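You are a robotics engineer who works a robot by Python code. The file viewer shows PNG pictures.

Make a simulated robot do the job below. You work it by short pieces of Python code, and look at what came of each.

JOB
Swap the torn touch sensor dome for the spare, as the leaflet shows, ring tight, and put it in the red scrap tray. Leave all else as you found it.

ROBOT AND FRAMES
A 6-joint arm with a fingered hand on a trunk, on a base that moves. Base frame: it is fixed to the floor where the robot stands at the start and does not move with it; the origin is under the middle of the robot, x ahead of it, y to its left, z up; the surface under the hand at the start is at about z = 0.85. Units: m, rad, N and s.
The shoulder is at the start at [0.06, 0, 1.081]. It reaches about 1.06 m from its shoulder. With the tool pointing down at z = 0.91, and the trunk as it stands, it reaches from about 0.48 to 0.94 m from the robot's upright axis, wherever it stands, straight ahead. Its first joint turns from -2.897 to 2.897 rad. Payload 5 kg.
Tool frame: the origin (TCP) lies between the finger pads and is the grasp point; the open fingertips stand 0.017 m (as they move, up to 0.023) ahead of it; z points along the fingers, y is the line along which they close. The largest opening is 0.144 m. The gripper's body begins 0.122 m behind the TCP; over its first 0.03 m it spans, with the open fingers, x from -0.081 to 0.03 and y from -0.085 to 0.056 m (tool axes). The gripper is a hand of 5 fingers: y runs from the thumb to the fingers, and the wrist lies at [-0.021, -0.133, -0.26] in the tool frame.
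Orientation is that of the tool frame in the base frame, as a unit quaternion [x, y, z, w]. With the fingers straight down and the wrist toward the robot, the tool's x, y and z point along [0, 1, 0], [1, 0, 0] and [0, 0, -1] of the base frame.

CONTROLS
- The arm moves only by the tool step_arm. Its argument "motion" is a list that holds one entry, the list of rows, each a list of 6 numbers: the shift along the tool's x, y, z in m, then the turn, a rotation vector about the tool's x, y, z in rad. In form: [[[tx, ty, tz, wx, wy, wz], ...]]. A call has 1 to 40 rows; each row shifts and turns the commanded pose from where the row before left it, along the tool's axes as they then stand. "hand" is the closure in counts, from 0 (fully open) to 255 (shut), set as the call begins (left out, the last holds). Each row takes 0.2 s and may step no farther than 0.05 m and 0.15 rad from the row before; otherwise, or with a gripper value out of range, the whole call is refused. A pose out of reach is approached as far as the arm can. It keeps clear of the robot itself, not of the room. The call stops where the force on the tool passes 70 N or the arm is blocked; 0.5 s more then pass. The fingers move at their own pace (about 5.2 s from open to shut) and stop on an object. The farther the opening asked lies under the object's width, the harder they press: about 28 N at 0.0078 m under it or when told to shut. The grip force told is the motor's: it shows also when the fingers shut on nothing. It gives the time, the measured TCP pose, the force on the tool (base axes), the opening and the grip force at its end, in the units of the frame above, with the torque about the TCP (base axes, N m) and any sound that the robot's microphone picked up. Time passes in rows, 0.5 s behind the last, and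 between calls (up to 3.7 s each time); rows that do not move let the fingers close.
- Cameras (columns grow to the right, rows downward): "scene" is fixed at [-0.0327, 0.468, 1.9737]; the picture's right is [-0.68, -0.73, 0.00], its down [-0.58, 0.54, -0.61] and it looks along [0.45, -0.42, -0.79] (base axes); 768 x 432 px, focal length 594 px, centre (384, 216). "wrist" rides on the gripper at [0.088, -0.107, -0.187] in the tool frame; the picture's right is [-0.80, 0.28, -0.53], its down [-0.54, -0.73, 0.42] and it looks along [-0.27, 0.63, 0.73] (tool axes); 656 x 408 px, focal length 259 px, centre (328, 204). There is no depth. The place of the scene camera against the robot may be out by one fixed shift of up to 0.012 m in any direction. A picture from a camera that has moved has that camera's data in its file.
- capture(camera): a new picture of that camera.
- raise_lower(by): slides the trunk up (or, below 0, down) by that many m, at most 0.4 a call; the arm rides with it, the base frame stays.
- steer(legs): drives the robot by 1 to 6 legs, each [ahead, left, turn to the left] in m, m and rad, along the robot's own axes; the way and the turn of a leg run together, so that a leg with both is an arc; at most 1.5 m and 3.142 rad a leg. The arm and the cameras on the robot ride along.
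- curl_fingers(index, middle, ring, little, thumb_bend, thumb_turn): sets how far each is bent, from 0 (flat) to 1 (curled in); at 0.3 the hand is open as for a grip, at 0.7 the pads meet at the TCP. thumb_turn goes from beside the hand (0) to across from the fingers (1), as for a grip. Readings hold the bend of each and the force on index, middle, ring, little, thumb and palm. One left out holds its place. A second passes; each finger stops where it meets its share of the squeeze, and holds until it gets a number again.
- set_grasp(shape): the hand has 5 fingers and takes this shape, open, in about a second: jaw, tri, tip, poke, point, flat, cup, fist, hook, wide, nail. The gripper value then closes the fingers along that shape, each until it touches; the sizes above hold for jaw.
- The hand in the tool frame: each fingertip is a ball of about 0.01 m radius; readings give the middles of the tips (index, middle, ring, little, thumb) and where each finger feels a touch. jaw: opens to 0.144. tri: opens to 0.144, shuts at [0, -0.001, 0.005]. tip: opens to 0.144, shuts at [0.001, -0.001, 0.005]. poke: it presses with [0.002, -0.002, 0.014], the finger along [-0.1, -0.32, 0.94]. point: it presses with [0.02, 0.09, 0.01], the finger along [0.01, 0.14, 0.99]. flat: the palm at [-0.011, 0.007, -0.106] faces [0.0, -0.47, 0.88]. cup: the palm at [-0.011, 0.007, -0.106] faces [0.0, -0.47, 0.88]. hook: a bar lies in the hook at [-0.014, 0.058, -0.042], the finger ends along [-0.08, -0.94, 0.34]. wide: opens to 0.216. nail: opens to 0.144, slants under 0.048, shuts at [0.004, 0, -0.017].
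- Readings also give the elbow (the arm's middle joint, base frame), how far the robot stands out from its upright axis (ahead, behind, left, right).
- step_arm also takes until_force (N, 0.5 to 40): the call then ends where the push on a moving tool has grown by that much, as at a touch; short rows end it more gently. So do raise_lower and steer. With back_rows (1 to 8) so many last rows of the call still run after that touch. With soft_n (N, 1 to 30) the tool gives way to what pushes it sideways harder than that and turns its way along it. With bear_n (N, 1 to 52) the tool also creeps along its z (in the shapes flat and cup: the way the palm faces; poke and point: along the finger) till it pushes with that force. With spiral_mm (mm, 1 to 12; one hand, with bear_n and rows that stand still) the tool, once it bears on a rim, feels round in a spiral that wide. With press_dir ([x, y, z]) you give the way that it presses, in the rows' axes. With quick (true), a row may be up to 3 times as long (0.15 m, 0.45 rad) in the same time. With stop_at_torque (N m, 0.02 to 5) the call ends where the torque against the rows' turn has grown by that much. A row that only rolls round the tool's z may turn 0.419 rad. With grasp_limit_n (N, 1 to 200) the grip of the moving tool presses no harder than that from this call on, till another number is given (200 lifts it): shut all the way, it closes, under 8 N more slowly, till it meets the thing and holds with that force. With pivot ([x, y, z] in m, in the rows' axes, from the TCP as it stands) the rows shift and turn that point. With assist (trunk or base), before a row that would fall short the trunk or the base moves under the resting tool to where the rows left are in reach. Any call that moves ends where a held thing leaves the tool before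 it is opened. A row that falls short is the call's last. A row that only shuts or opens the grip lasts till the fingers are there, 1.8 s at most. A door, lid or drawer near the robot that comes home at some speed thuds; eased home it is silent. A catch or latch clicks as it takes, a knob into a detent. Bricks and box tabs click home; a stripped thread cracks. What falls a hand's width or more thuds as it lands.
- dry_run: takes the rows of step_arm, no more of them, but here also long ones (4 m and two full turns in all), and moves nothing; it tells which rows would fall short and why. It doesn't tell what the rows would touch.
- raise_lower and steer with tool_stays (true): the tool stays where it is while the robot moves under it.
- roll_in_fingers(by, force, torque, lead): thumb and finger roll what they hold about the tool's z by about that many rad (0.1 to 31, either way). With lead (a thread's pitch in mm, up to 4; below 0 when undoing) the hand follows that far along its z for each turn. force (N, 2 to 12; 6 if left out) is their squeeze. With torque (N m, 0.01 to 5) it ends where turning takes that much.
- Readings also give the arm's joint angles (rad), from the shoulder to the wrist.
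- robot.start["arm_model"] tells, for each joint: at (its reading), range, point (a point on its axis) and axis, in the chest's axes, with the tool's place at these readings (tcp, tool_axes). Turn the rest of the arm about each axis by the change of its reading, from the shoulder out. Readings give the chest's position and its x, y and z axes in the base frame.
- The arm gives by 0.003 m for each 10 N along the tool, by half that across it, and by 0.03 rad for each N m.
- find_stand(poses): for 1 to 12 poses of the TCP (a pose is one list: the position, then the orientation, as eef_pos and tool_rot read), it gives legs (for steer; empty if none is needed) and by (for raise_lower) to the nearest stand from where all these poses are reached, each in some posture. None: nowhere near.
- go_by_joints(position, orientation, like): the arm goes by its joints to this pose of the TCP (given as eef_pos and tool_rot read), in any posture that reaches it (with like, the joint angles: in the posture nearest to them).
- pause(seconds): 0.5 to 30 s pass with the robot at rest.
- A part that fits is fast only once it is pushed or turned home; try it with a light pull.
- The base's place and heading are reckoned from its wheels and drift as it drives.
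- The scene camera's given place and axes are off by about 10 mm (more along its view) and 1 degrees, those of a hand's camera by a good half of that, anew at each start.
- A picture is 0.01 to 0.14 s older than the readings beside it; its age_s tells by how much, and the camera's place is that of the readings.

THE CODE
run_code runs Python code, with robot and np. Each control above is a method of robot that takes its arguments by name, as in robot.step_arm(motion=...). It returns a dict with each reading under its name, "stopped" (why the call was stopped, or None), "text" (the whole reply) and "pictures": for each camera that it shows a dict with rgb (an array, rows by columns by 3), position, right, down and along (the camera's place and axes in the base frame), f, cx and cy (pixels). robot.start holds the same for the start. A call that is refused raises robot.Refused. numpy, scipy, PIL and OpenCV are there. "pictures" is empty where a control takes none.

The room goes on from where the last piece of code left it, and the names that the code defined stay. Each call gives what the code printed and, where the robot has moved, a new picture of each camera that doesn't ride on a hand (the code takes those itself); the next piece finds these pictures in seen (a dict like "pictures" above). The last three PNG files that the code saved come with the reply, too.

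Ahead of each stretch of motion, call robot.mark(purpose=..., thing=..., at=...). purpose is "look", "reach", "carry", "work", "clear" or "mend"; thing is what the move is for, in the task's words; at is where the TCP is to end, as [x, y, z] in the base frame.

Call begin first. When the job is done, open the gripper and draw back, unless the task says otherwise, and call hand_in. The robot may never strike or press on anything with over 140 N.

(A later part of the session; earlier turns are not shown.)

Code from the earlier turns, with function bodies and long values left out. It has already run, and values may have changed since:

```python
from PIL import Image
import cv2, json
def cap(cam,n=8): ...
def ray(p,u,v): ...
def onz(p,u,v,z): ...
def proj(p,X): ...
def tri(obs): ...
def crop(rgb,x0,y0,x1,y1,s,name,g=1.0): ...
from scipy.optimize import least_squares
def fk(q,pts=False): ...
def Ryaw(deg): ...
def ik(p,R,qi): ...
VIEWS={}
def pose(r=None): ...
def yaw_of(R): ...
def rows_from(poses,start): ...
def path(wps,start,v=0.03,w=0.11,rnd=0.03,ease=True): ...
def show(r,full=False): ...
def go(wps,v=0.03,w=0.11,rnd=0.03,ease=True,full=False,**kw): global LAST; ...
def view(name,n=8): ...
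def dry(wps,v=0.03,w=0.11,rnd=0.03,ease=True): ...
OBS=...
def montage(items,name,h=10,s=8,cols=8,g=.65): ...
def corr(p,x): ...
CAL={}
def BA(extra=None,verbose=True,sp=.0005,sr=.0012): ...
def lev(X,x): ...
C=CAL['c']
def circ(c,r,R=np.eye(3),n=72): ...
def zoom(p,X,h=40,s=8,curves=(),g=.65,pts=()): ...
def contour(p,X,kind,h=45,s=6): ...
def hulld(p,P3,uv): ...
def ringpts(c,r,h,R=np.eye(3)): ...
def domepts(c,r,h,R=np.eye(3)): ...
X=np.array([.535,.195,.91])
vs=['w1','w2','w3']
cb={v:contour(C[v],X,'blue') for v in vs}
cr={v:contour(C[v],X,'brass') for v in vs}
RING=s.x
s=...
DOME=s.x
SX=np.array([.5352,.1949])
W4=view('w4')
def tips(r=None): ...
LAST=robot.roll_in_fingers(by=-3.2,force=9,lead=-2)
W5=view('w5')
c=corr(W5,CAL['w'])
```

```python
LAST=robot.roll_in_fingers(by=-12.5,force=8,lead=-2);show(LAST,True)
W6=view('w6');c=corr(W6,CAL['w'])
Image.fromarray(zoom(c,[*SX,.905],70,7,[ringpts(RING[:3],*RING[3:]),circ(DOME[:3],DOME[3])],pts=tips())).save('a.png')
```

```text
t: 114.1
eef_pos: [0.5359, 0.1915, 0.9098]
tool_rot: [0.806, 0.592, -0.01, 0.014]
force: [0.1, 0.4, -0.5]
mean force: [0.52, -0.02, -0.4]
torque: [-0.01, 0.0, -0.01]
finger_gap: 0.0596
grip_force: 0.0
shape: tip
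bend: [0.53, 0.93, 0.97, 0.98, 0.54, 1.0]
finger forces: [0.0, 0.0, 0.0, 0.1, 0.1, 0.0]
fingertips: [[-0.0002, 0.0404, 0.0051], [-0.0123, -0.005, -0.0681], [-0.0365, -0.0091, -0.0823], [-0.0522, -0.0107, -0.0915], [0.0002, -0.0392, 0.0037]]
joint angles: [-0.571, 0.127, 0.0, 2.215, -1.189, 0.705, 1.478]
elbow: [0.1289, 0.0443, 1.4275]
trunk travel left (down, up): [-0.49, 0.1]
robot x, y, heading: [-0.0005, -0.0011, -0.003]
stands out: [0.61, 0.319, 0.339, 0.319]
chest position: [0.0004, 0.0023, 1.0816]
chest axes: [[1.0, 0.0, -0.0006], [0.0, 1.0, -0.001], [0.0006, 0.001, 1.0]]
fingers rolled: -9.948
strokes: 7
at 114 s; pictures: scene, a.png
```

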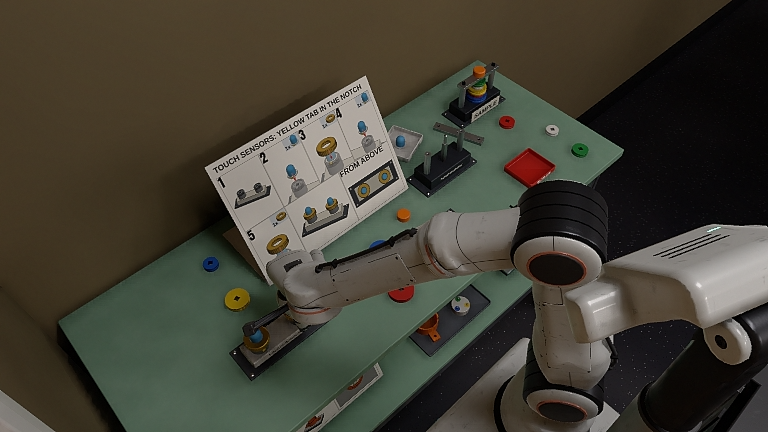

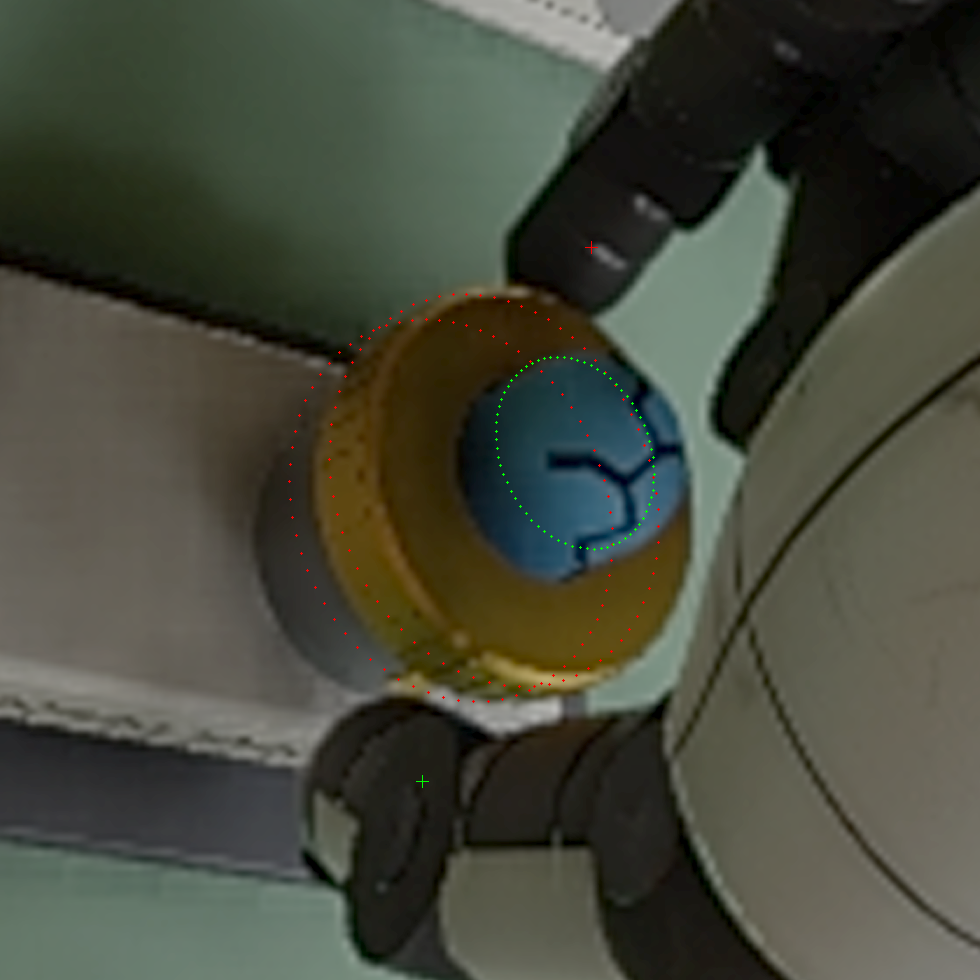

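```python
print({k:v for k,v in LAST.items() if k not in robot.start or k=='stopped'});show(LAST)
ims=[]
for vn in ('w4','w5','w6'):
    c=corr(VIEWS[vn],CAL['w']);X=np.array([*SX,.91])
    cr_=contour(c,X,'brass');cb_=contour(c,X,'blue')
    s=least_squares(lambda x:hulld(c,ringpts(x[:3],.025,.0105),cr_),X,loss='cauchy',f_scale=.4,x_scale=.001);print(vn,'ring',s.x)
    ims.append(zoom(c,[*SX,.9],45,7,[circ([*SX,.8736],.019),circ([*SX,.9095],.025)],pts=[CAL['X']['cr1'],CAL['X']['cr2']]))
Image.fromarray(np.hstack([ims[0],ims[2]])).save('a.png')
crop(W6['rgb'],0,0,656,408,2,'b.png',.7)
it=[]
for vn in ('w4','w5','w6'):
    c=corr(VIEWS[vn],CAL['w'])
    for k in ('plA','plB','plC','plD','yel','sblue','cr1','cr2'):
        uv=proj(c,CAL['X'][k]);it.append((k+' '+vn,c['rgb'],*uv));print(k,vn,uv)
montage(it,'c.png')
```

```text
{'stopped': None, 'mean force': [0.52, -0.02, -0.4], 'fingers rolled': -9.948, 'strokes': 7}
t 114.1 pos [0.5359 0.1915 0.9098] yaw -17.4 z [ 0.0005 -0.0344 -0.9994] F [0.1, 0.4, -0.5] T [-0.01, 0.0, -0.01] gap 0.0596 grip 0.0 ff [0.0, 0.0, 0.0, 0.1, 0.1, 0.0] stop None
    mean force [0.52, -0.02, -0.4]
    fingers rolled -9.948
    strokes 7
w4 ring [0.5361 0.1964 0.9121]
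w5 ring [0.536  0.1967 0.912 ]
w6 ring [0.5337 0.1959 0.9152]
plA w4 [355.1961 292.149 ]
plB w4 [325.7106 229.8559]
plC w4 [117.0312 302.2538]
plD w4 [147.1053 421.2292]
yel w4 [199.3964 173.1665]
sblue w4 [171.9129  80.0951]
cr1 w4 [353.642  261.7518]
cr2 w4 [355.6499 254.9022]
plA w5 [354.0318 293.6599]
plB w5 [326.7075 229.7528]
plC w5 [114.2186 293.0063]
plD w5 [138.934  414.5516]
yel w5 [202.4336 167.4692]
sblue w5 [179.0626  73.985 ]
cr1 w5 [353.8312 262.0899]
cr2 w5 [356.1148 255.2703]
plA w6 [339.795  322.1673]
plB w6 [340.9629 251.2462]
plC w6 [155.2112 195.2099]
plD w6 [110.1742 288.3308]
yel w6 [265.0884 151.2407]
sblue w6 [283.9502  92.3423]
cr1 w6 [346.2564 260.1056]
cr2 w6 [351.1916 255.6337]
at 114 s; pictures: a.png, b.png, c.png
```

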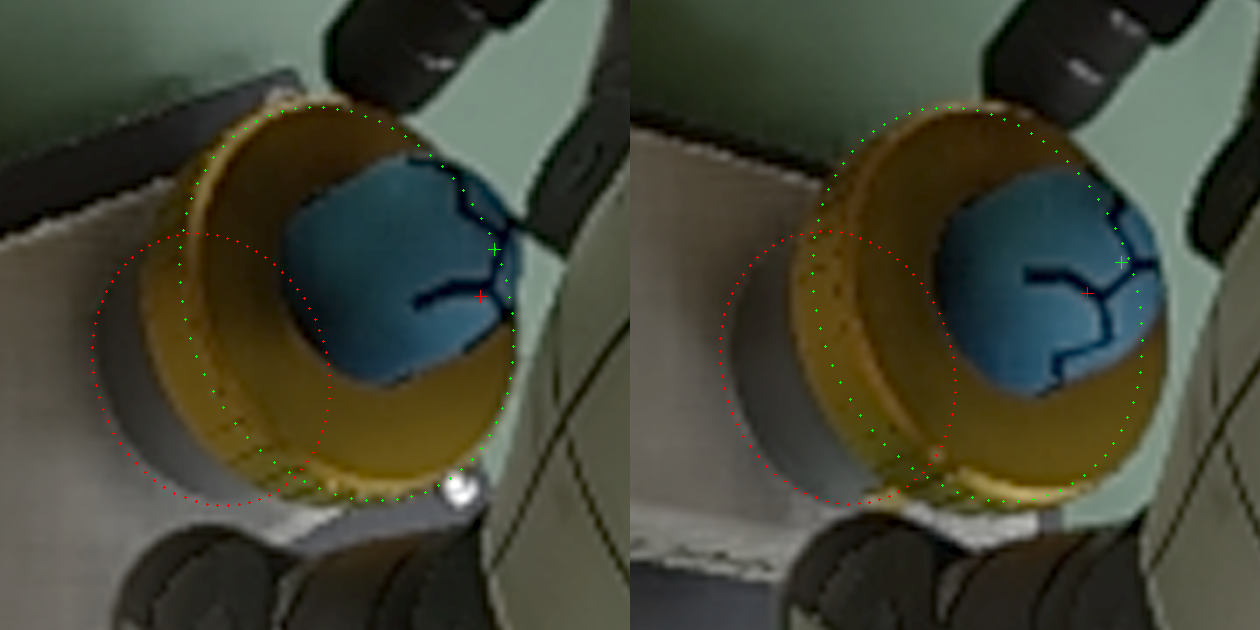

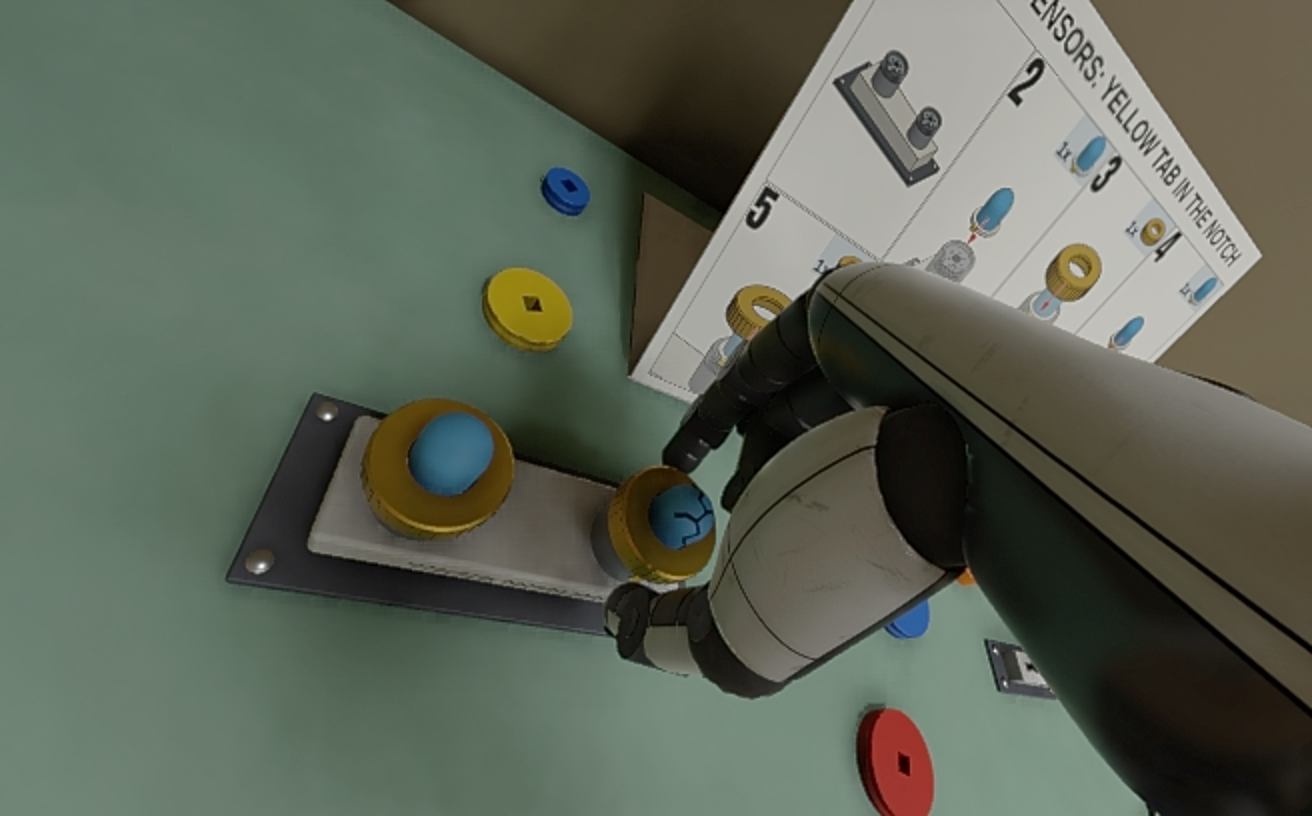

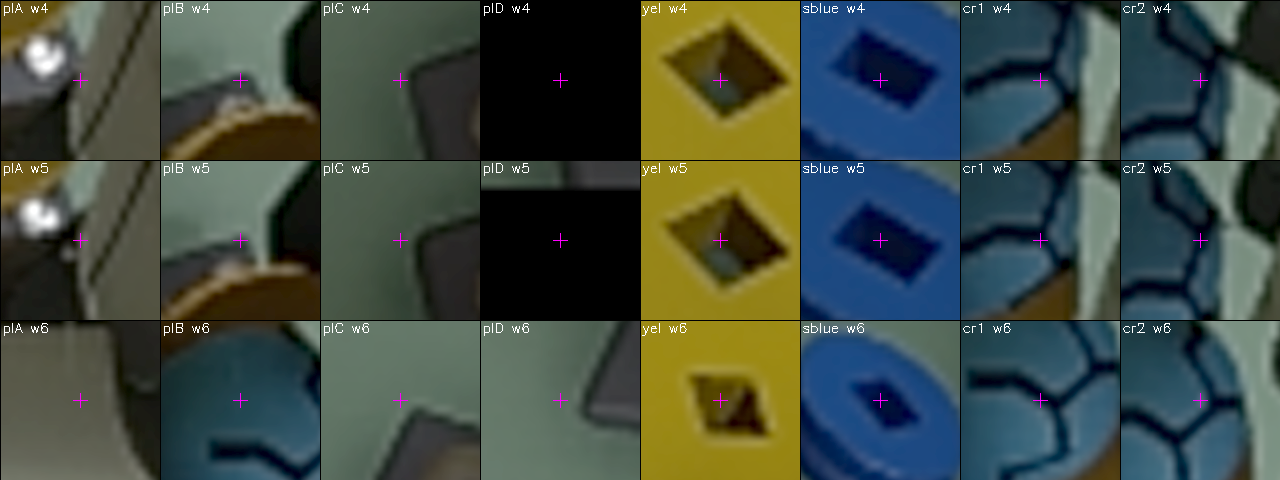

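```python
def addobs(vn,d):
    c=corr(VIEWS[vn],CAL['w'])
    for k,(du,dv) in d.items(): OBS[k][vn]=tuple(proj(c,CAL['X'][k])+np.array([du,dv])/8)
addobs('w4',{'plB':(13,-9),'plC':(6,-17),'yel':(5,-10),'sblue':(4,-9),'cr1':(12,-12),'cr2':(15,-16)})
addobs('w5',{'plB':(11,-4),'plC':(12,-4),'yel':(7,0),'sblue':(7,2),'cr1':(7,-4),'cr2':(10,-8)})
addobs('w6',{'plC':(13,7),'plD':(19,15),'yel':(9,4),'sblue':(5,4),'cr1':(13,4),'cr2':(13,2)})
BA(lev)
C=CAL['c']
def fitdome(vs,X):
    cb={v:contour(C[v],X,'blue') for v in vs}
    s=least_squares(lambda x:np.concatenate([hulld(C[v],domepts(x[:3],x[3],x[4]),cb[v]) for v in vs]),[*X,.012,.012],loss='cauchy',f_scale=.5,x_scale=.001);return s.x
DOME=fitdome(['w1','w2','w3','w4'],np.array([*SX,.922]));print(DOME)
for vn in ('w2','w3','w4','w5','w6'):
    c=C[vn];cr_=contour(c,np.array([*SX,.91]),'brass')
    s=least_squares(lambda x:hulld(c,ringpts([*DOME[:2],x[0]],.025,.0105),cr_),[.91],loss='cauchy',f_scale=.4,x_scale=.001);print(vn,'ring top',s.x)
```

```text
cost 37.744163236479956 wrist [-0.0018 -0.0013 -0.0032  0.0046 -0.0091  0.008 ] [0.0024 0.0019 0.0031 0.0021 0.0019 0.0016]
scene [-0.0028 -0.0067  0.0086  0.0077 -0.0066 -0.0005] [0.0046 0.0059 0.0042 0.0042 0.0033 0.0021]
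[[ 0.0001  0.0001 -0.0001  0.0003 -0.0001  0.001 ]
 [-0.0002 -0.0007 -0.0001  0.0011 -0.0001  0.0004]
 [ 0.0009  0.0004 -0.0005  0.0002  0.0023 -0.0025]
 [-0.     -0.0001  0.0006 -0.0014 -0.0007 -0.0009]
 [-0.0004  0.0008  0.0006 -0.0003 -0.0004 -0.    ]
 [-0.0001 -0.     -0.0002  0.0001 -0.0005  0.0006]
 [-0.0001 -0.0003 -0.0002  0.0001 -0.0002  0.0011]]
plA [0.4958 0.1429 0.854 ] [0.001  0.0009 0.0041] {'w1': [-0.4, 0.1], 'w2': [0.5, -0.2], 'w3': [-0.1, 0.2], 's': [0.1, -0.4]}
plB [0.5744 0.142  0.8541] [0.0009 0.0009 0.0041] {'w0': [0.0, -0.4], 'w1': [0.4, 0.1], 'w2': [-0.1, 0.4], 'w3': [0.3, -0.1], 's': [0.0, 0.1], 'w4': [-0.3, -0.0], 'w5': [-0.2, 0.2]}
plC [0.5776 0.3406 0.8539] [0.001  0.0011 0.0041] {'w3': [-0.2, -0.1], 's': [-0.0, -0.3], 'w4': [0.2, 0.4], 'w5': [0.0, -0.1], 'w6': [-0.0, -0.1]}
plD [0.4979 0.3415 0.8541] [0.0011 0.0012 0.0041] {'w2': [-0.1, 0.5], 's': [-0.1, -0.1], 'w6': [-0.0, -0.2]}
yel [0.6677 0.2584 0.8614] [0.0009 0.0009 0.0041] {'w1': [0.1, 0.0], 'w2': [-0.1, -0.3], 'w3': [0.1, 0.1], 's': [-0.1, 0.4], 'w4': [0.1, -0.1], 'w5': [0.0, -0.1], 'w6': [-0.2, 0.1]}
sblue [0.785  0.2499 0.8613] [0.0011 0.0009 0.0041] {'w2': [0.1, -0.2], 'w3': [-0.1, 0.3], 's': [-0.0, 0.1], 'w4': [0.1, -0.1], 'w5': [-0.1, -0.1], 'w6': [0.1, 0.0]}
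red [ 0.4449 -0.0157  0.8616] [0.001  0.0009 0.0041] {'w0': [0.1, 0.1], 'w1': [-0.0, -0.3], 'w2': [-0.0, 0.1], 's': [0.1, 0.3]}
blue [ 0.5484 -0.0535  0.8615] [0.001  0.0008 0.0041] {'w0': [0.0, 0.2], 'w1': [0.0, -0.2], 's': [0.1, 0.1]}
lTR [ 0.7947 -0.2359  1.1138] [0.0011 0.001  0.0042] {'w1': [0.0, -0.2], 'w2': [0.1, 0.0], 'w3': [-0.2, 0.1], 's': [0.1, -0.0]}
cr1 [0.5292 0.1956 0.9353] [0.0009 0.0009 0.004 ] {'w1': [-0.1, 0.0], 'w2': [-0.2, 0.2], 'w3': [-0.0, -0.3], 'w4': [-0.1, -0.1], 'w5': [0.2, -0.1], 'w6': [-0.1, 0.1]}
cr2 [0.5334 0.1918 0.9372] [0.0009 0.0009 0.004 ] {'w1': [0.1, -0.0], 'w2': [0.1, -0.3], 'w3': [0.1, -0.1], 'w4': [-0.3, 0.2], 'w5': [-0.0, 0.2], 'w6': [0.2, 0.1]}
s1 [ 0.661  -0.2567  0.8543] [0.0017 0.001  0.0044] {'w0': [0.0, -0.0], 's': [0.0, 0.0]}
s2 [ 0.5977 -0.2565  0.8548] [0.0012 0.001  0.0042] {'w0': [0.1, -0.1], 'w1': [-0.2, 0.0], 'w2': [-0.1, 0.2], 's': [-0.0, -0.4]}
b1 [ 0.5117 -0.1991  0.8713] [0.0011 0.0009 0.0041] {'w0': [-0.2, 0.1], 'w1': [-0.0, 0.2], 'w2': [0.2, -0.2], 's': [-0.1, -0.0]}
b2 [ 0.5109 -0.235   0.8713] [0.0011 0.001  0.0041] {'w0': [-0.1, 0.2], 'w1': [0.1, -0.0], 'w2': [0.2, -0.1], 's': [-0.1, 0.1]}
[0.5356 0.1936 0.9252 0.0118 0.0132]
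w2 ring top [0.9111]
w3 ring top [0.9099]
w4 ring top [0.9095]
w5 ring top [0.9095]
w6 ring top [0.9138]
at 114 s; pictures: none, as the robot has not moved
```

```python
SX=np.array([.5356,.1936])
def hold(n=3,full=False,**kw):
    global LAST
    LAST=robot.step_arm(motion=[[[0.]*6]*n],**kw);show(LAST,full);return LAST
dry([([*SX,.9125],-130)],w=.14)
robot.mark(purpose='work',thing='ring of the torn touch sensor dome (unscrew)',at=[*SX,0.915])
go([([*SX,.9122],-45),([*SX,.9125],-130)],w=.13,hand=143)
W7=view('w7');c=corr(W7,CAL['w'])
hold(3,True,hand=180,grasp_limit_n=9)
W8=view('w8');c2=corr(W8,CAL['w'])
Image.fromarray(np.hstack([zoom(k,[*SX,.905],55,6,[circ([*SX,.8755],.019),circ([*SX,.9145],.025)],pts=tips(k['r'])) for k in (c,c2)])).save('a.png')
```

```text
17 every row is in reach
fingertips at the last pose, as now bent (base frame): [[0.51, 0.164, 0.907], [0.529, 0.206, 0.981], [0.513, 0.224, 0.995], [0.502, 0.236, 1.004], [0.561, 0.225, 0.909]]
t 118.2 pos [0.535  0.1942 0.9119] yaw -130.0 z [ 0.0021  0.0056 -1.    ] F [-0.2, 0.9, 1.2] T [0.02, 0.04, -0.01] gap 0.0629 grip 0.0 ff [0.0, 0.1, 0.0, 0.0, 0.0, 0.1] stop None
    joints allow a turn about the tool's z of [1.222, -2.443]
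t: 120.3
eef_pos: [0.535, 0.1941, 0.9114]
tool_rot: [0.94, -0.341, 0.0, 0.0]
force: [-2.4, -2.3, 0.2]
mean force: [-0.91, -1.24, 0.2]
torque: [-0.02, 0.0, 0.02]
finger_gap: 0.0459
grip_force: 8.7
shape: tip
bend: [0.56, 1.0, 1.0, 1.0, 0.58, 1.0]
finger forces: [8.6, 0.1, 0.0, 0.0, 6.0, 0.1]
fingertips: [[0.0001, 0.0343, 0.0062], [-0.0118, -0.0051, -0.0827], [-0.0365, -0.0077, -0.0921], [-0.0515, -0.0069, -0.0988], [0.0003, -0.0322, 0.0044]]
touch: [[0.0006, 0.0272, 0.0068], -, -, -, [-0.0002, -0.0234, 0.0035]]
joint angles: [-0.517, 0.658, 0.0, 1.419, -0.908, 2.061, 2.133]
elbow: [0.278, 0.1227, 1.3355]
joints allow a turn about the tool's z of: [1.222, -2.443]
trunk travel left (down, up): [-0.49, 0.1]
robot x, y, heading: [-0.0005, -0.0011, -0.003]
stands out: [0.702, 0.319, 0.372, 0.319]
chest position: [0.0008, 0.0025, 1.0816]
chest axes: [[1.0, 0.0, -0.001], [0.0, 1.0, -0.0011], [0.001, 0.0011, 1.0]]
at 120 s; pictures: scene, a.png
```

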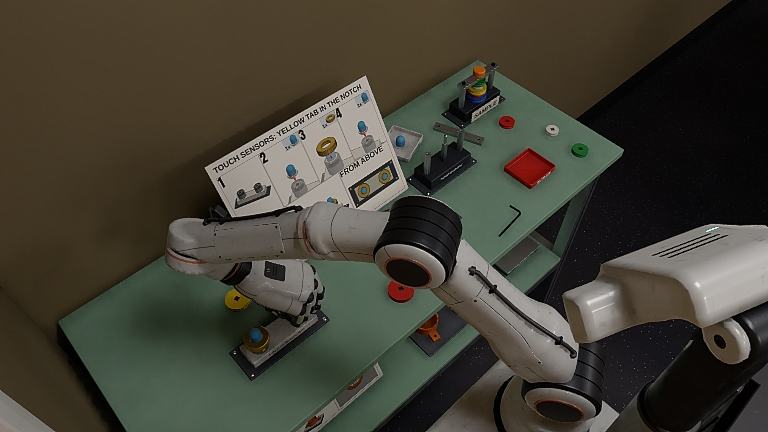

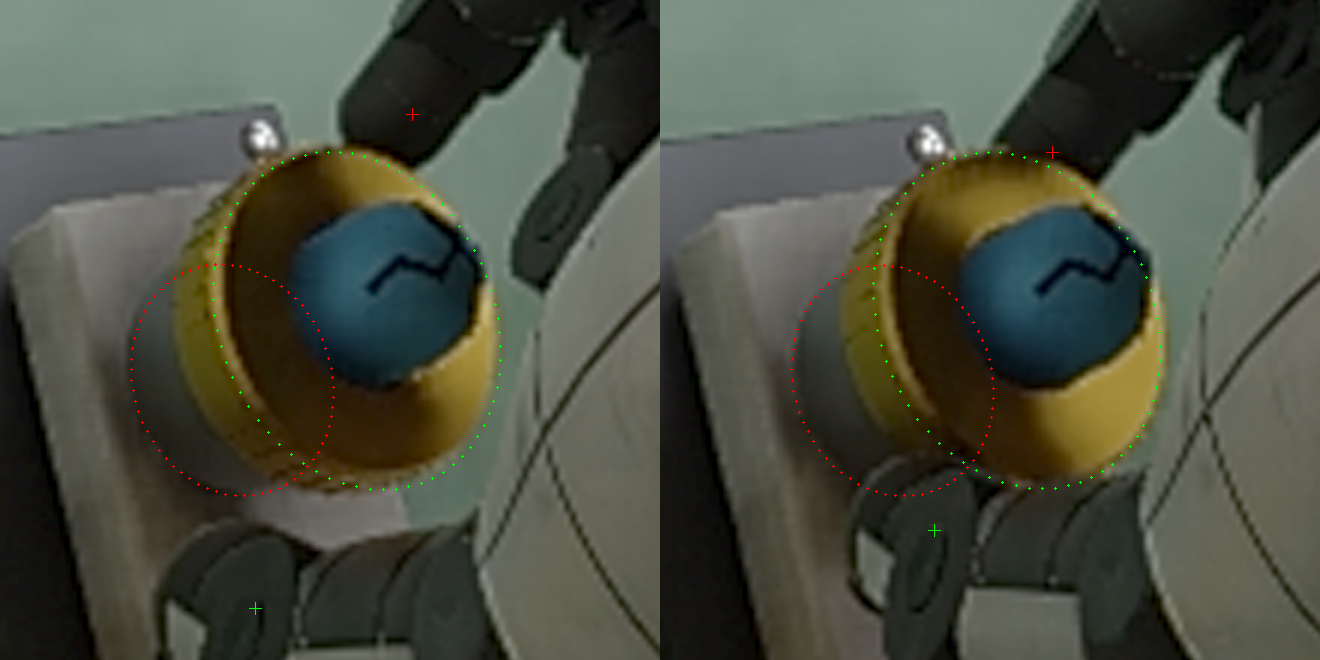

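```python
def rel(rows,full=False,**kw):
    global LAST
    LAST=robot.step_arm(motion=[[[float(v) for v in r] for r in rows]],**kw);show(LAST,full);return LAST
rel([[0,.0004,-.001,0,0,0]]*2+[[0,0,-.001,0,0,0]]*2,until_force=4)
W9=view('w9');c=corr(W9,CAL['w'])
Image.fromarray(np.hstack([zoom(k,[*SX,.905],55,6,[circ([*SX,.8755],.019),circ([*SX,.9145],.025)],pts=tips(k['r'])) for k in (c2,c)])).save('a.png')
```

```text
t 121.5 pos [0.5348 0.1934 0.911 ] yaw -129.9 z [ 0.0026  0.0012 -1.    ] F [0.3, 0.0, 0.7] T [0.01, -0.06, -0.03] gap 0.0448 grip 8.8 ff [7.3, 0.0, 0.0, 0.0, 7.6, 0.0] stop stopped in row 3: the force on the tool changed by as much as was asked; the commanded pose now lies on the row's line, as far along as the tool got
    touch [[0.0008, 0.0257, 0.0047], None, None, None, [-0.0002, -0.024, 0.004]]
    joints allow a turn about the tool's z of [1.222, -2.443]
    stopped in row 3 the force on the tool changed by as much as was asked; the commanded pose now lies on the row's line, as far along as the tool got
at 122 s; pictures: scene, a.png
```

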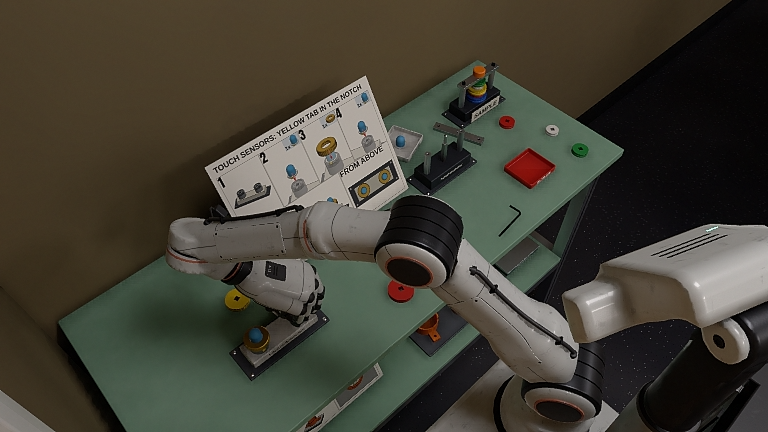

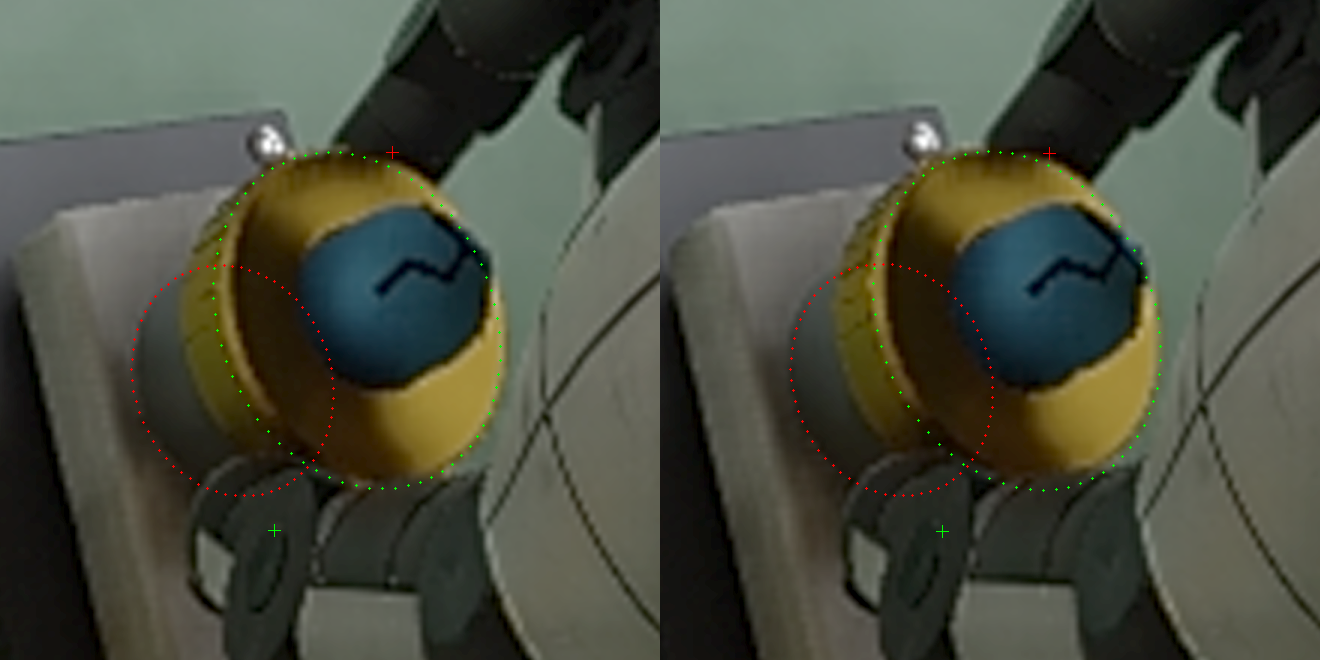

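```python
go([([.5352,.1936,.9118],-15)],w=.14)
c1=corr(view('w10'),CAL['w'])
rel([[0,0,-.001,0,0,0]]*4,until_force=4)
c=corr(view('w11'),CAL['w'])
Image.fromarray(np.hstack([zoom(k,[*SX,.905],55,6,[circ([*SX,.8755],.019),circ([*SX,.9145],.025)],pts=tips(k['r'])) for k in (c1,c)])).save('a.png')
```

```text
t 125.2 pos [0.5346 0.1943 0.912 ] yaw -15.0 z [-0.0052  0.0035 -1.    ] F [0.1, -1.2, -0.9] T [0.0, 0.07, -0.04] gap 0.0448 grip 8.4 ff [6.4, 0.0, 0.0, 0.0, 6.9, 0.1] stop None
    touch [[0.0002, 0.0249, 0.0059], None, None, None, [-0.001, -0.0256, 0.0045]]
    joints allow a turn about the tool's z of [3.142, -0.349]
t 126.4 pos [0.5355 0.1939 0.9138] yaw -15.4 z [-0.0005  0.0072 -1.    ] F [-0.7, -0.3, -2.3] T [-0.02, -0.02, -0.05] gap 0.0431 grip 8.1 ff [5.7, 0.0, 0.0, 0.0, 6.5, 0.0] stop stopped in row 4: the force on the tool changed by as much as was asked; the commanded pose now lies on the row's line, as far along as the tool got
    touch [[-0.0003, 0.0254, 0.006], None, None, None, [-0.0004, -0.0252, 0.0048]]
    joints allow a turn about the tool's z of [3.142, -0.349]
    stopped in row 4 the force on the tool changed by as much as was asked; the commanded pose now lies on the row's line, as far along as the tool got
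at 126 s; pictures: scene, a.png
```

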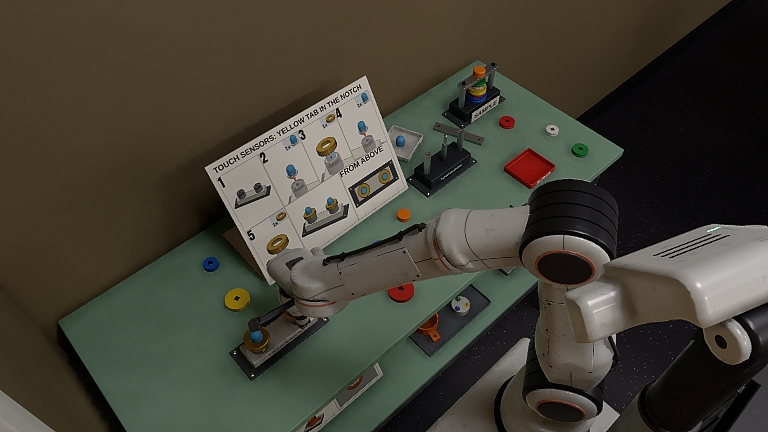

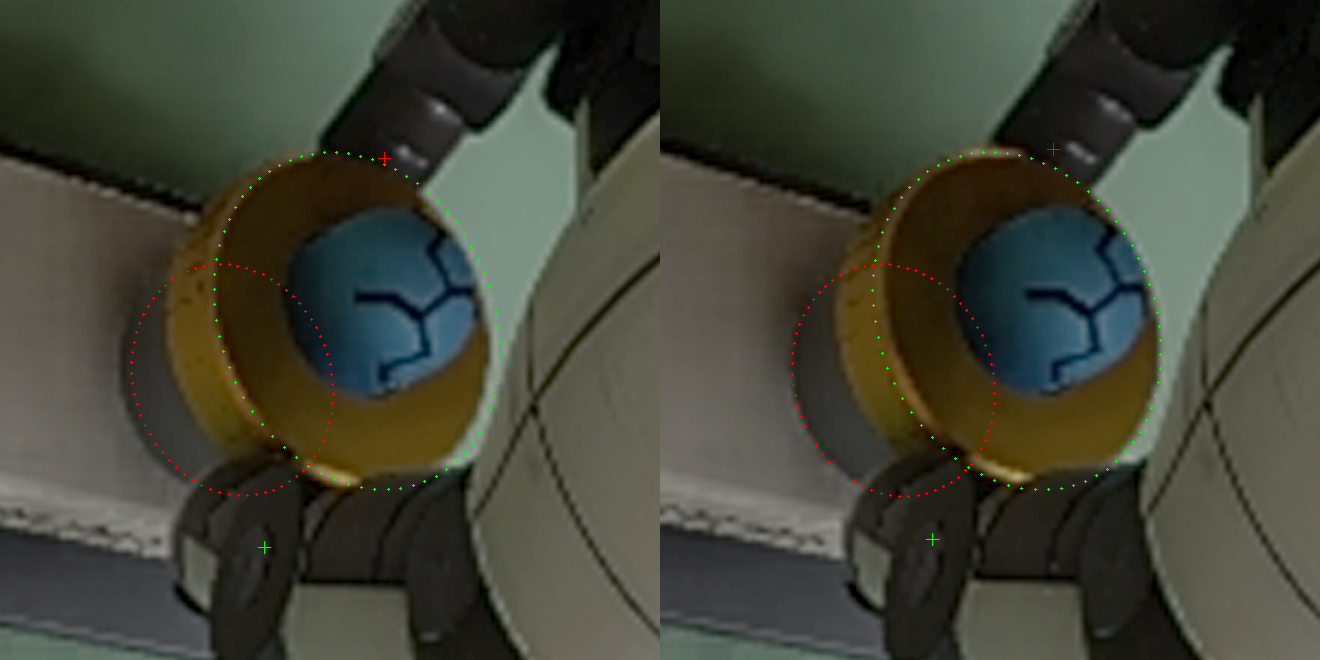

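```python
def relh(vn,zs=.9252):
    c=corr(VIEWS[vn],CAL['w']);X=np.array([*SX,.915])
    cb_=contour(c,X,'blue');cr_=contour(c,X,'brass')
    s=least_squares(lambda x:hulld(c,domepts([x[0],x[1],zs],x[3],x[2]),cb_),[*SX,.011,.0118],loss='cauchy',f_scale=.4,x_scale=.001)
    s2=least_squares(lambda x:hulld(c,ringpts([*s.x[:2],x[0]],.025,.0105),cr_),[.912],loss='cauchy',f_scale=.4,x_scale=.001)
    print(vn,'dome',s.x,'ringtop by dome %.4f'%(zs-s.x[2]),'by outline',s2.x)
for vn in ('w3','w4','w5','w6','w7','w8','w9','w10','w11'): relh(vn)
```

```text
w3 dome [0.5358 0.1932 0.0126 0.0115] ringtop by dome 0.9126 by outline [0.9096]
w4 dome [0.536  0.1933 0.0115 0.0119] ringtop by dome 0.9137 by outline [0.9104]
w5 dome [0.5359 0.1946 0.0104 0.0118] ringtop by dome 0.9148 by outline [0.9112]
w6 dome [0.5353 0.1927 0.0093 0.0118] ringtop by dome 0.9159 by outline [0.913]
w7 dome [0.5382 0.1923 0.0074 0.0114] ringtop by dome 0.9178 by outline [0.9173]
w8 dome [0.5353 0.1928 0.0103 0.0109] ringtop by dome 0.9149 by outline [0.9151]
w9 dome [0.5369 0.1925 0.01   0.0109] ringtop by dome 0.9152 by outline [0.9164]
w10 dome [0.5343 0.1961 0.0072 0.0118] ringtop by dome 0.9180 by outline [0.9142]
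w11 dome [0.5351 0.1941 0.0072 0.0119] ringtop by dome 0.9180 by outline [0.914]
at 126 s; pictures: none, as the robot has not moved
```

```python
def go2(wps,pre=0,post=0,v=0.03,w=0.11,rnd=0.03,ease=True,full=False,**kw):
    global LAST
    st=pose();rows=[[0.]*6]*pre+rows_from(path(wps,st,v,w,rnd,ease),st)+[[0.]*6]*post
    assert len(rows)<=40,len(rows)
    LAST=robot.step_arm(motion=[rows],**kw);show(LAST,full);return LAST
def undo_stroke(z):
    go2([([.5350,.1933,z],-160)],pre=1,w=.145,hand=145)
    hold(2,hand=185)
    go2([([.5354,.1938,z+.001],-15)],w=.145)
    return rel([[0,0,-.001,0,0,0]]*5,until_force=3.5)
print(dry([([.5350,.1933,.9135],-160)],w=.145)['text'][:30])
r=undo_stroke(.9135)
c=corr(view('w12'),CAL['w']);relh('w12')
Image.fromarray(zoom(c,[*SX,.905],55,8,[circ([*SX,.8755],.019),circ([*SX,.9145],.025)],pts=tips())).save('a.png')
```

```text
20 every row is in reach
fingertips at the last pose, as now bent (base frame): [[0.504, 0.182, 0.908], [0.533, 0.206, 0.997], [0.528, 0.229, 1.006], [0.524, 0.246, 1.013], [0.567, 0.206, 0.91]]
every row is in reach
fingerti
t 132.0 pos [0.5339 0.1945 0.9121] yaw -159.6 z [ 0.0043 -0.0079 -1.    ] F [-0.4, -0.6, 0.0] T [0.04, 0.02, 0.03] gap 0.0611 grip 0.0 ff [0.0, 0.1, 0.0, 0.0, 0.0, 0.0] stop None
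    joints allow a turn about the tool's z of [0.698, -2.967]
t 133.7 pos [0.5337 0.1942 0.9121] yaw -159.4 z [ 0.001  -0.0056 -1.    ] F [-1.2, -0.5, 0.5] T [-0.03, 0.03, 0.03] gap 0.0456 grip 9.7 ff [8.3, 0.0, 0.1, 0.0, 7.3, 0.0] stop None
    mean force [-0.25, -0.27, 0.06]
    touch [[-0.0013, 0.025, 0.0066], None, None, None, [0.0026, -0.0236, 0.004]]
    joints allow a turn about the tool's z of [0.698, -2.967]
t 138.1 pos [0.5363 0.1939 0.9147] yaw -14.8 z [ 0.0016  0.0012 -1.    ] F [-2.3, 1.4, -0.5] T [0.02, 0.03, -0.05] gap 0.0441 grip 8.7 ff [6.0, 0.0, 0.0, 0.0, 8.8, 0.0] stop None
    touch [[-0.0004, 0.0233, 0.0061], None, None, None, [0.0012, -0.0261, 0.0045]]
    joints allow a turn about the tool's z of [3.142, -0.349]
t 139.6 pos [0.5365 0.1942 0.9151] yaw -15.1 z [ 0.0032  0.0024 -1.    ] F [-2.1, 0.4, -3.2] T [-0.01, -0.03, -0.02] gap 0.0433 grip 9.4 ff [6.7, 0.0, 0.0, 0.1, 8.1, 0.0] stop stopped in row 5: the force on the tool changed by as much as was asked; the commanded pose now lies on the row's line, as far along as the tool got
    touch [[-0.0013, 0.0224, 0.0054], None, None, None, [0.0012, -0.0256, 0.0037]]
    joints allow a turn about the tool's z of [3.142, -0.349]
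    stopped in row 5 the force on the tool changed by as much as was asked; the commanded pose now lies on the row's line, as far along as the tool got
w12 dome [0.5355 0.1934 0.0063 0.0121] ringtop by dome 0.9189 by outline [0.915]
at 140 s; pictures: scene, a.png
```

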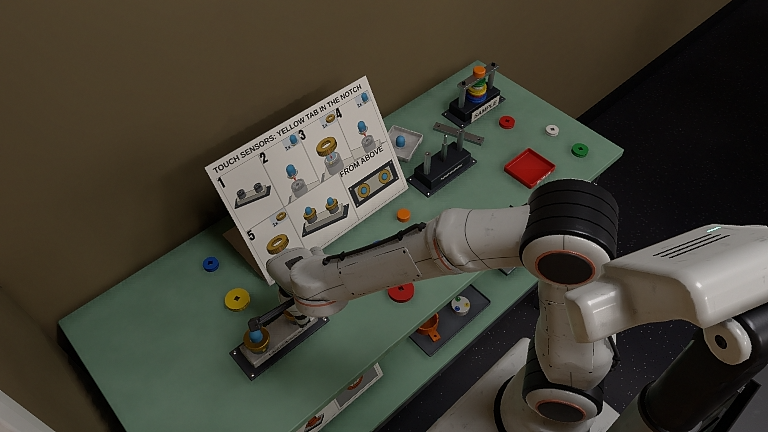

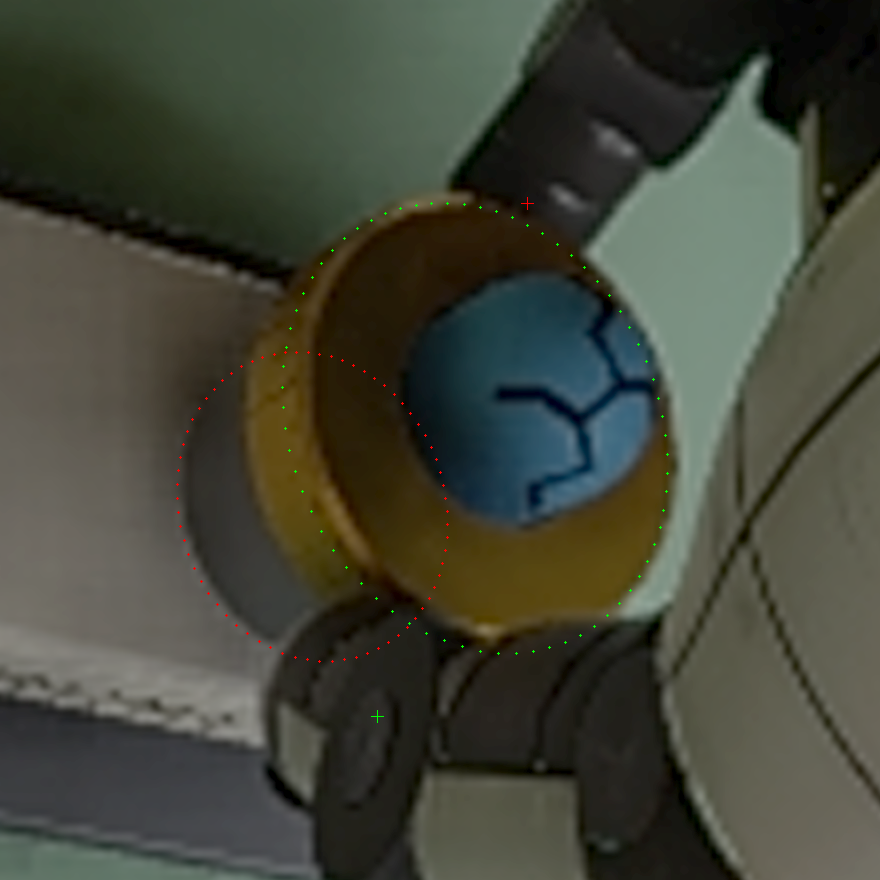

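```python
def undo_stroke(z):
    go2([([.5343,.1930,z],-160)],pre=1,w=.145,hand=145)
    hold(2,hand=185)
    go2([([.5348,.1942,z+.001],-15)],w=.145)
    return rel([[0,0,-.001,0,0,0]]*5,until_force=3.5)
r=undo_stroke(.9145)
c=corr(view('w13'),CAL['w']);relh('w13')
Image.fromarray(zoom(c,[*SX,.905],55,8,[circ([*SX,.8755],.019),circ([*SX,.9145],.025)],pts=tips())).save('a.png')
```

```text
t 145.2 pos [0.5361 0.1925 0.9146] yaw -160.0 z [-0.0067 -0.0026 -1.    ] F [-0.2, -0.1, -0.6] T [0.05, 0.01, 0.02] gap 0.061 grip 0.1 ff [0.0, 0.0, 0.1, 0.0, 0.0, 0.0] stop None
    joints allow a turn about the tool's z of [0.698, -2.967]
t 146.9 pos [0.5362 0.1928 0.9147] yaw -159.8 z [-0.0051 -0.0038 -1.    ] F [-1.1, -1.1, 1.0] T [0.01, -0.02, 0.01] gap 0.0448 grip 9.4 ff [7.8, 0.0, 0.0, 0.0, 7.2, 0.0] stop None
    mean force [-0.08, -0.01, -0.01]
    touch [[0.0002, 0.0249, 0.0061], None, None, None, [0.0007, -0.0241, 0.004]]
    joints allow a turn about the tool's z of [0.698, -2.967]
t 151.4 pos [0.5331 0.1953 0.9155] yaw -15.0 z [ 0.0044  0.0009 -1.    ] F [3.0, 0.5, 1.3] T [0.02, -0.08, 0.02] gap 0.0438 grip 8.6 ff [9.7, 0.0, 0.0, 0.0, 6.9, 0.1] stop None
    touch [[-0.0001, 0.025, 0.0059], None, None, None, [0.0, -0.0229, 0.0037]]
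    joints allow a turn about the tool's z of [3.142, -0.349]
t 152.8 pos [0.5349 0.1936 0.9196] yaw -15.4 z [ 0.0032  0.0024 -1.    ] F [0.3, -0.2, 0.1] T [0.03, -0.02, -0.02] gap 0.0447 grip 9.5 ff [8.8, 0.1, 0.0, 0.0, 8.8, 0.0] stop None
    touch [[0.001, 0.0238, 0.0051], None, None, None, [-0.0001, -0.0236, 0.0035]]
    joints allow a turn about the tool's z of [3.142, -0.349]
w13 dome [0.5346 0.1959 0.0018 0.012 ] ringtop by dome 0.9234 by outline [0.9201]
at 153 s; pictures: scene, a.png
```

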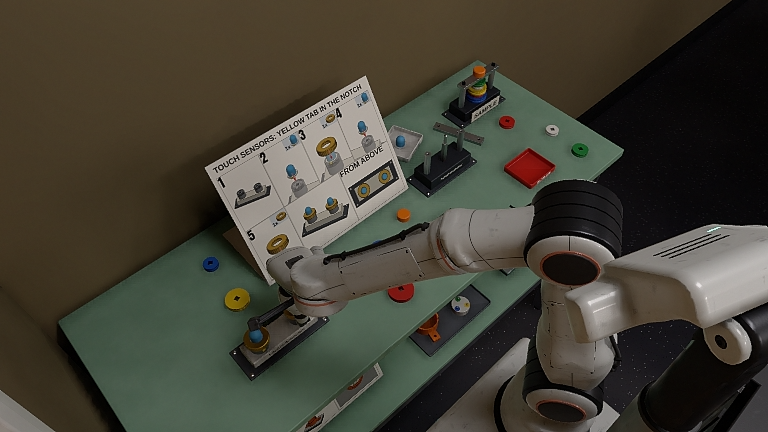

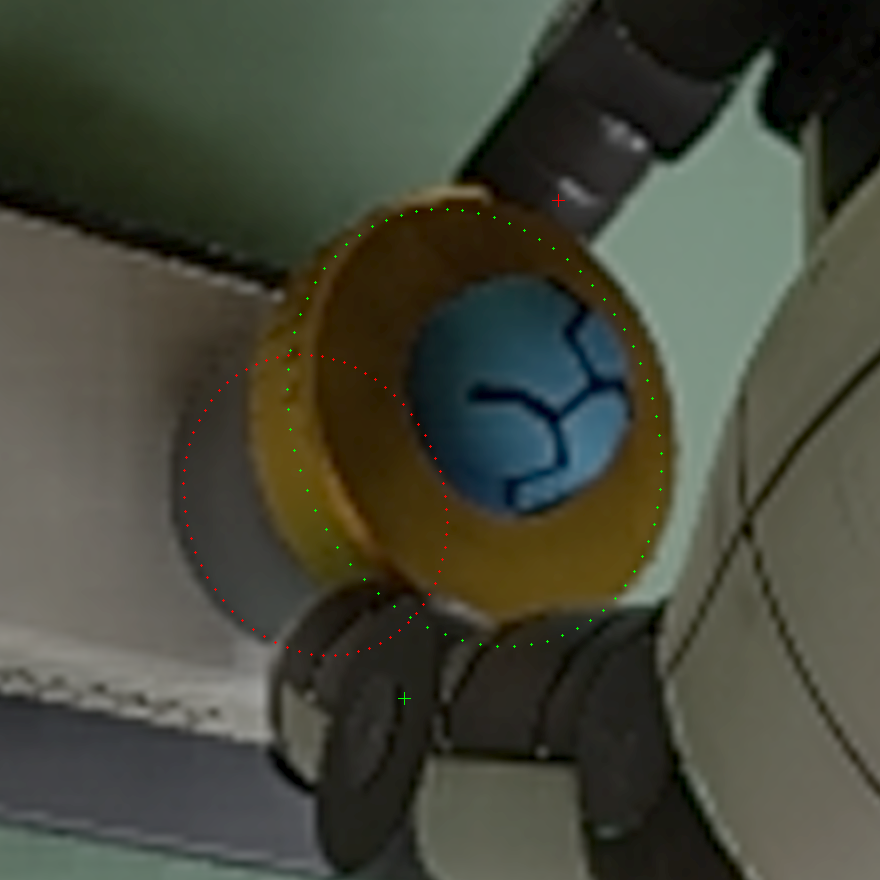

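```python
RINGOFF=dict(LAST)
RP=np.array([.55,.075])
robot.mark(purpose='carry',thing='ring (set aside on the table)',at=[*RP,0.866])
p,R=pose()
wps=[([p[0],p[1],.966],-15),([.545,.11,.966],-15),([*RP,.93],-15),([*RP,.878],-15)]
d=dry(wps,v=.016,rnd=.012)
if 'every row' in d['text']:
    go2(wps,v=.016,rnd=.012)
    c=corr(view('w14'),CAL['w'])
    crop(c['rgb'],0,0,656,408,2,'a.png',.7)
    Image.fromarray(zoom(c,[*SX,.905],55,8,[circ([*SX,.8755],.019),circ([*SX,.9252],.0118)])).save('b.png')
```

```text
17 every row is in reach
fingertips at the last pose, as now bent (base frame): [[0.579, 0.067, 0.874], [0.542, 0.065, 0.963], [0.533, 0.042, 0.972], [0.528, 0.027, 0.979], [0.517, 0.084, 0.875]]
t 156.6 pos [0.5478 0.0752 0.8784] yaw -14.8 z [-0.0019 -0.004  -1.    ] F [-0.2, 0.4, -0.3] T [0.01, -0.03, 0.05] gap 0.0447 grip 8.4 ff [8.8, 0.1, 0.0, 0.0, 8.7, 0.1] stop None
    touch [[0.0001, 0.0239, 0.0057], None, None, None, [0.0009, -0.0243, 0.0036]]
    joints allow a turn about the tool's z of [3.316, -0.175]
at 157 s; pictures: scene, a.png, b.png
```

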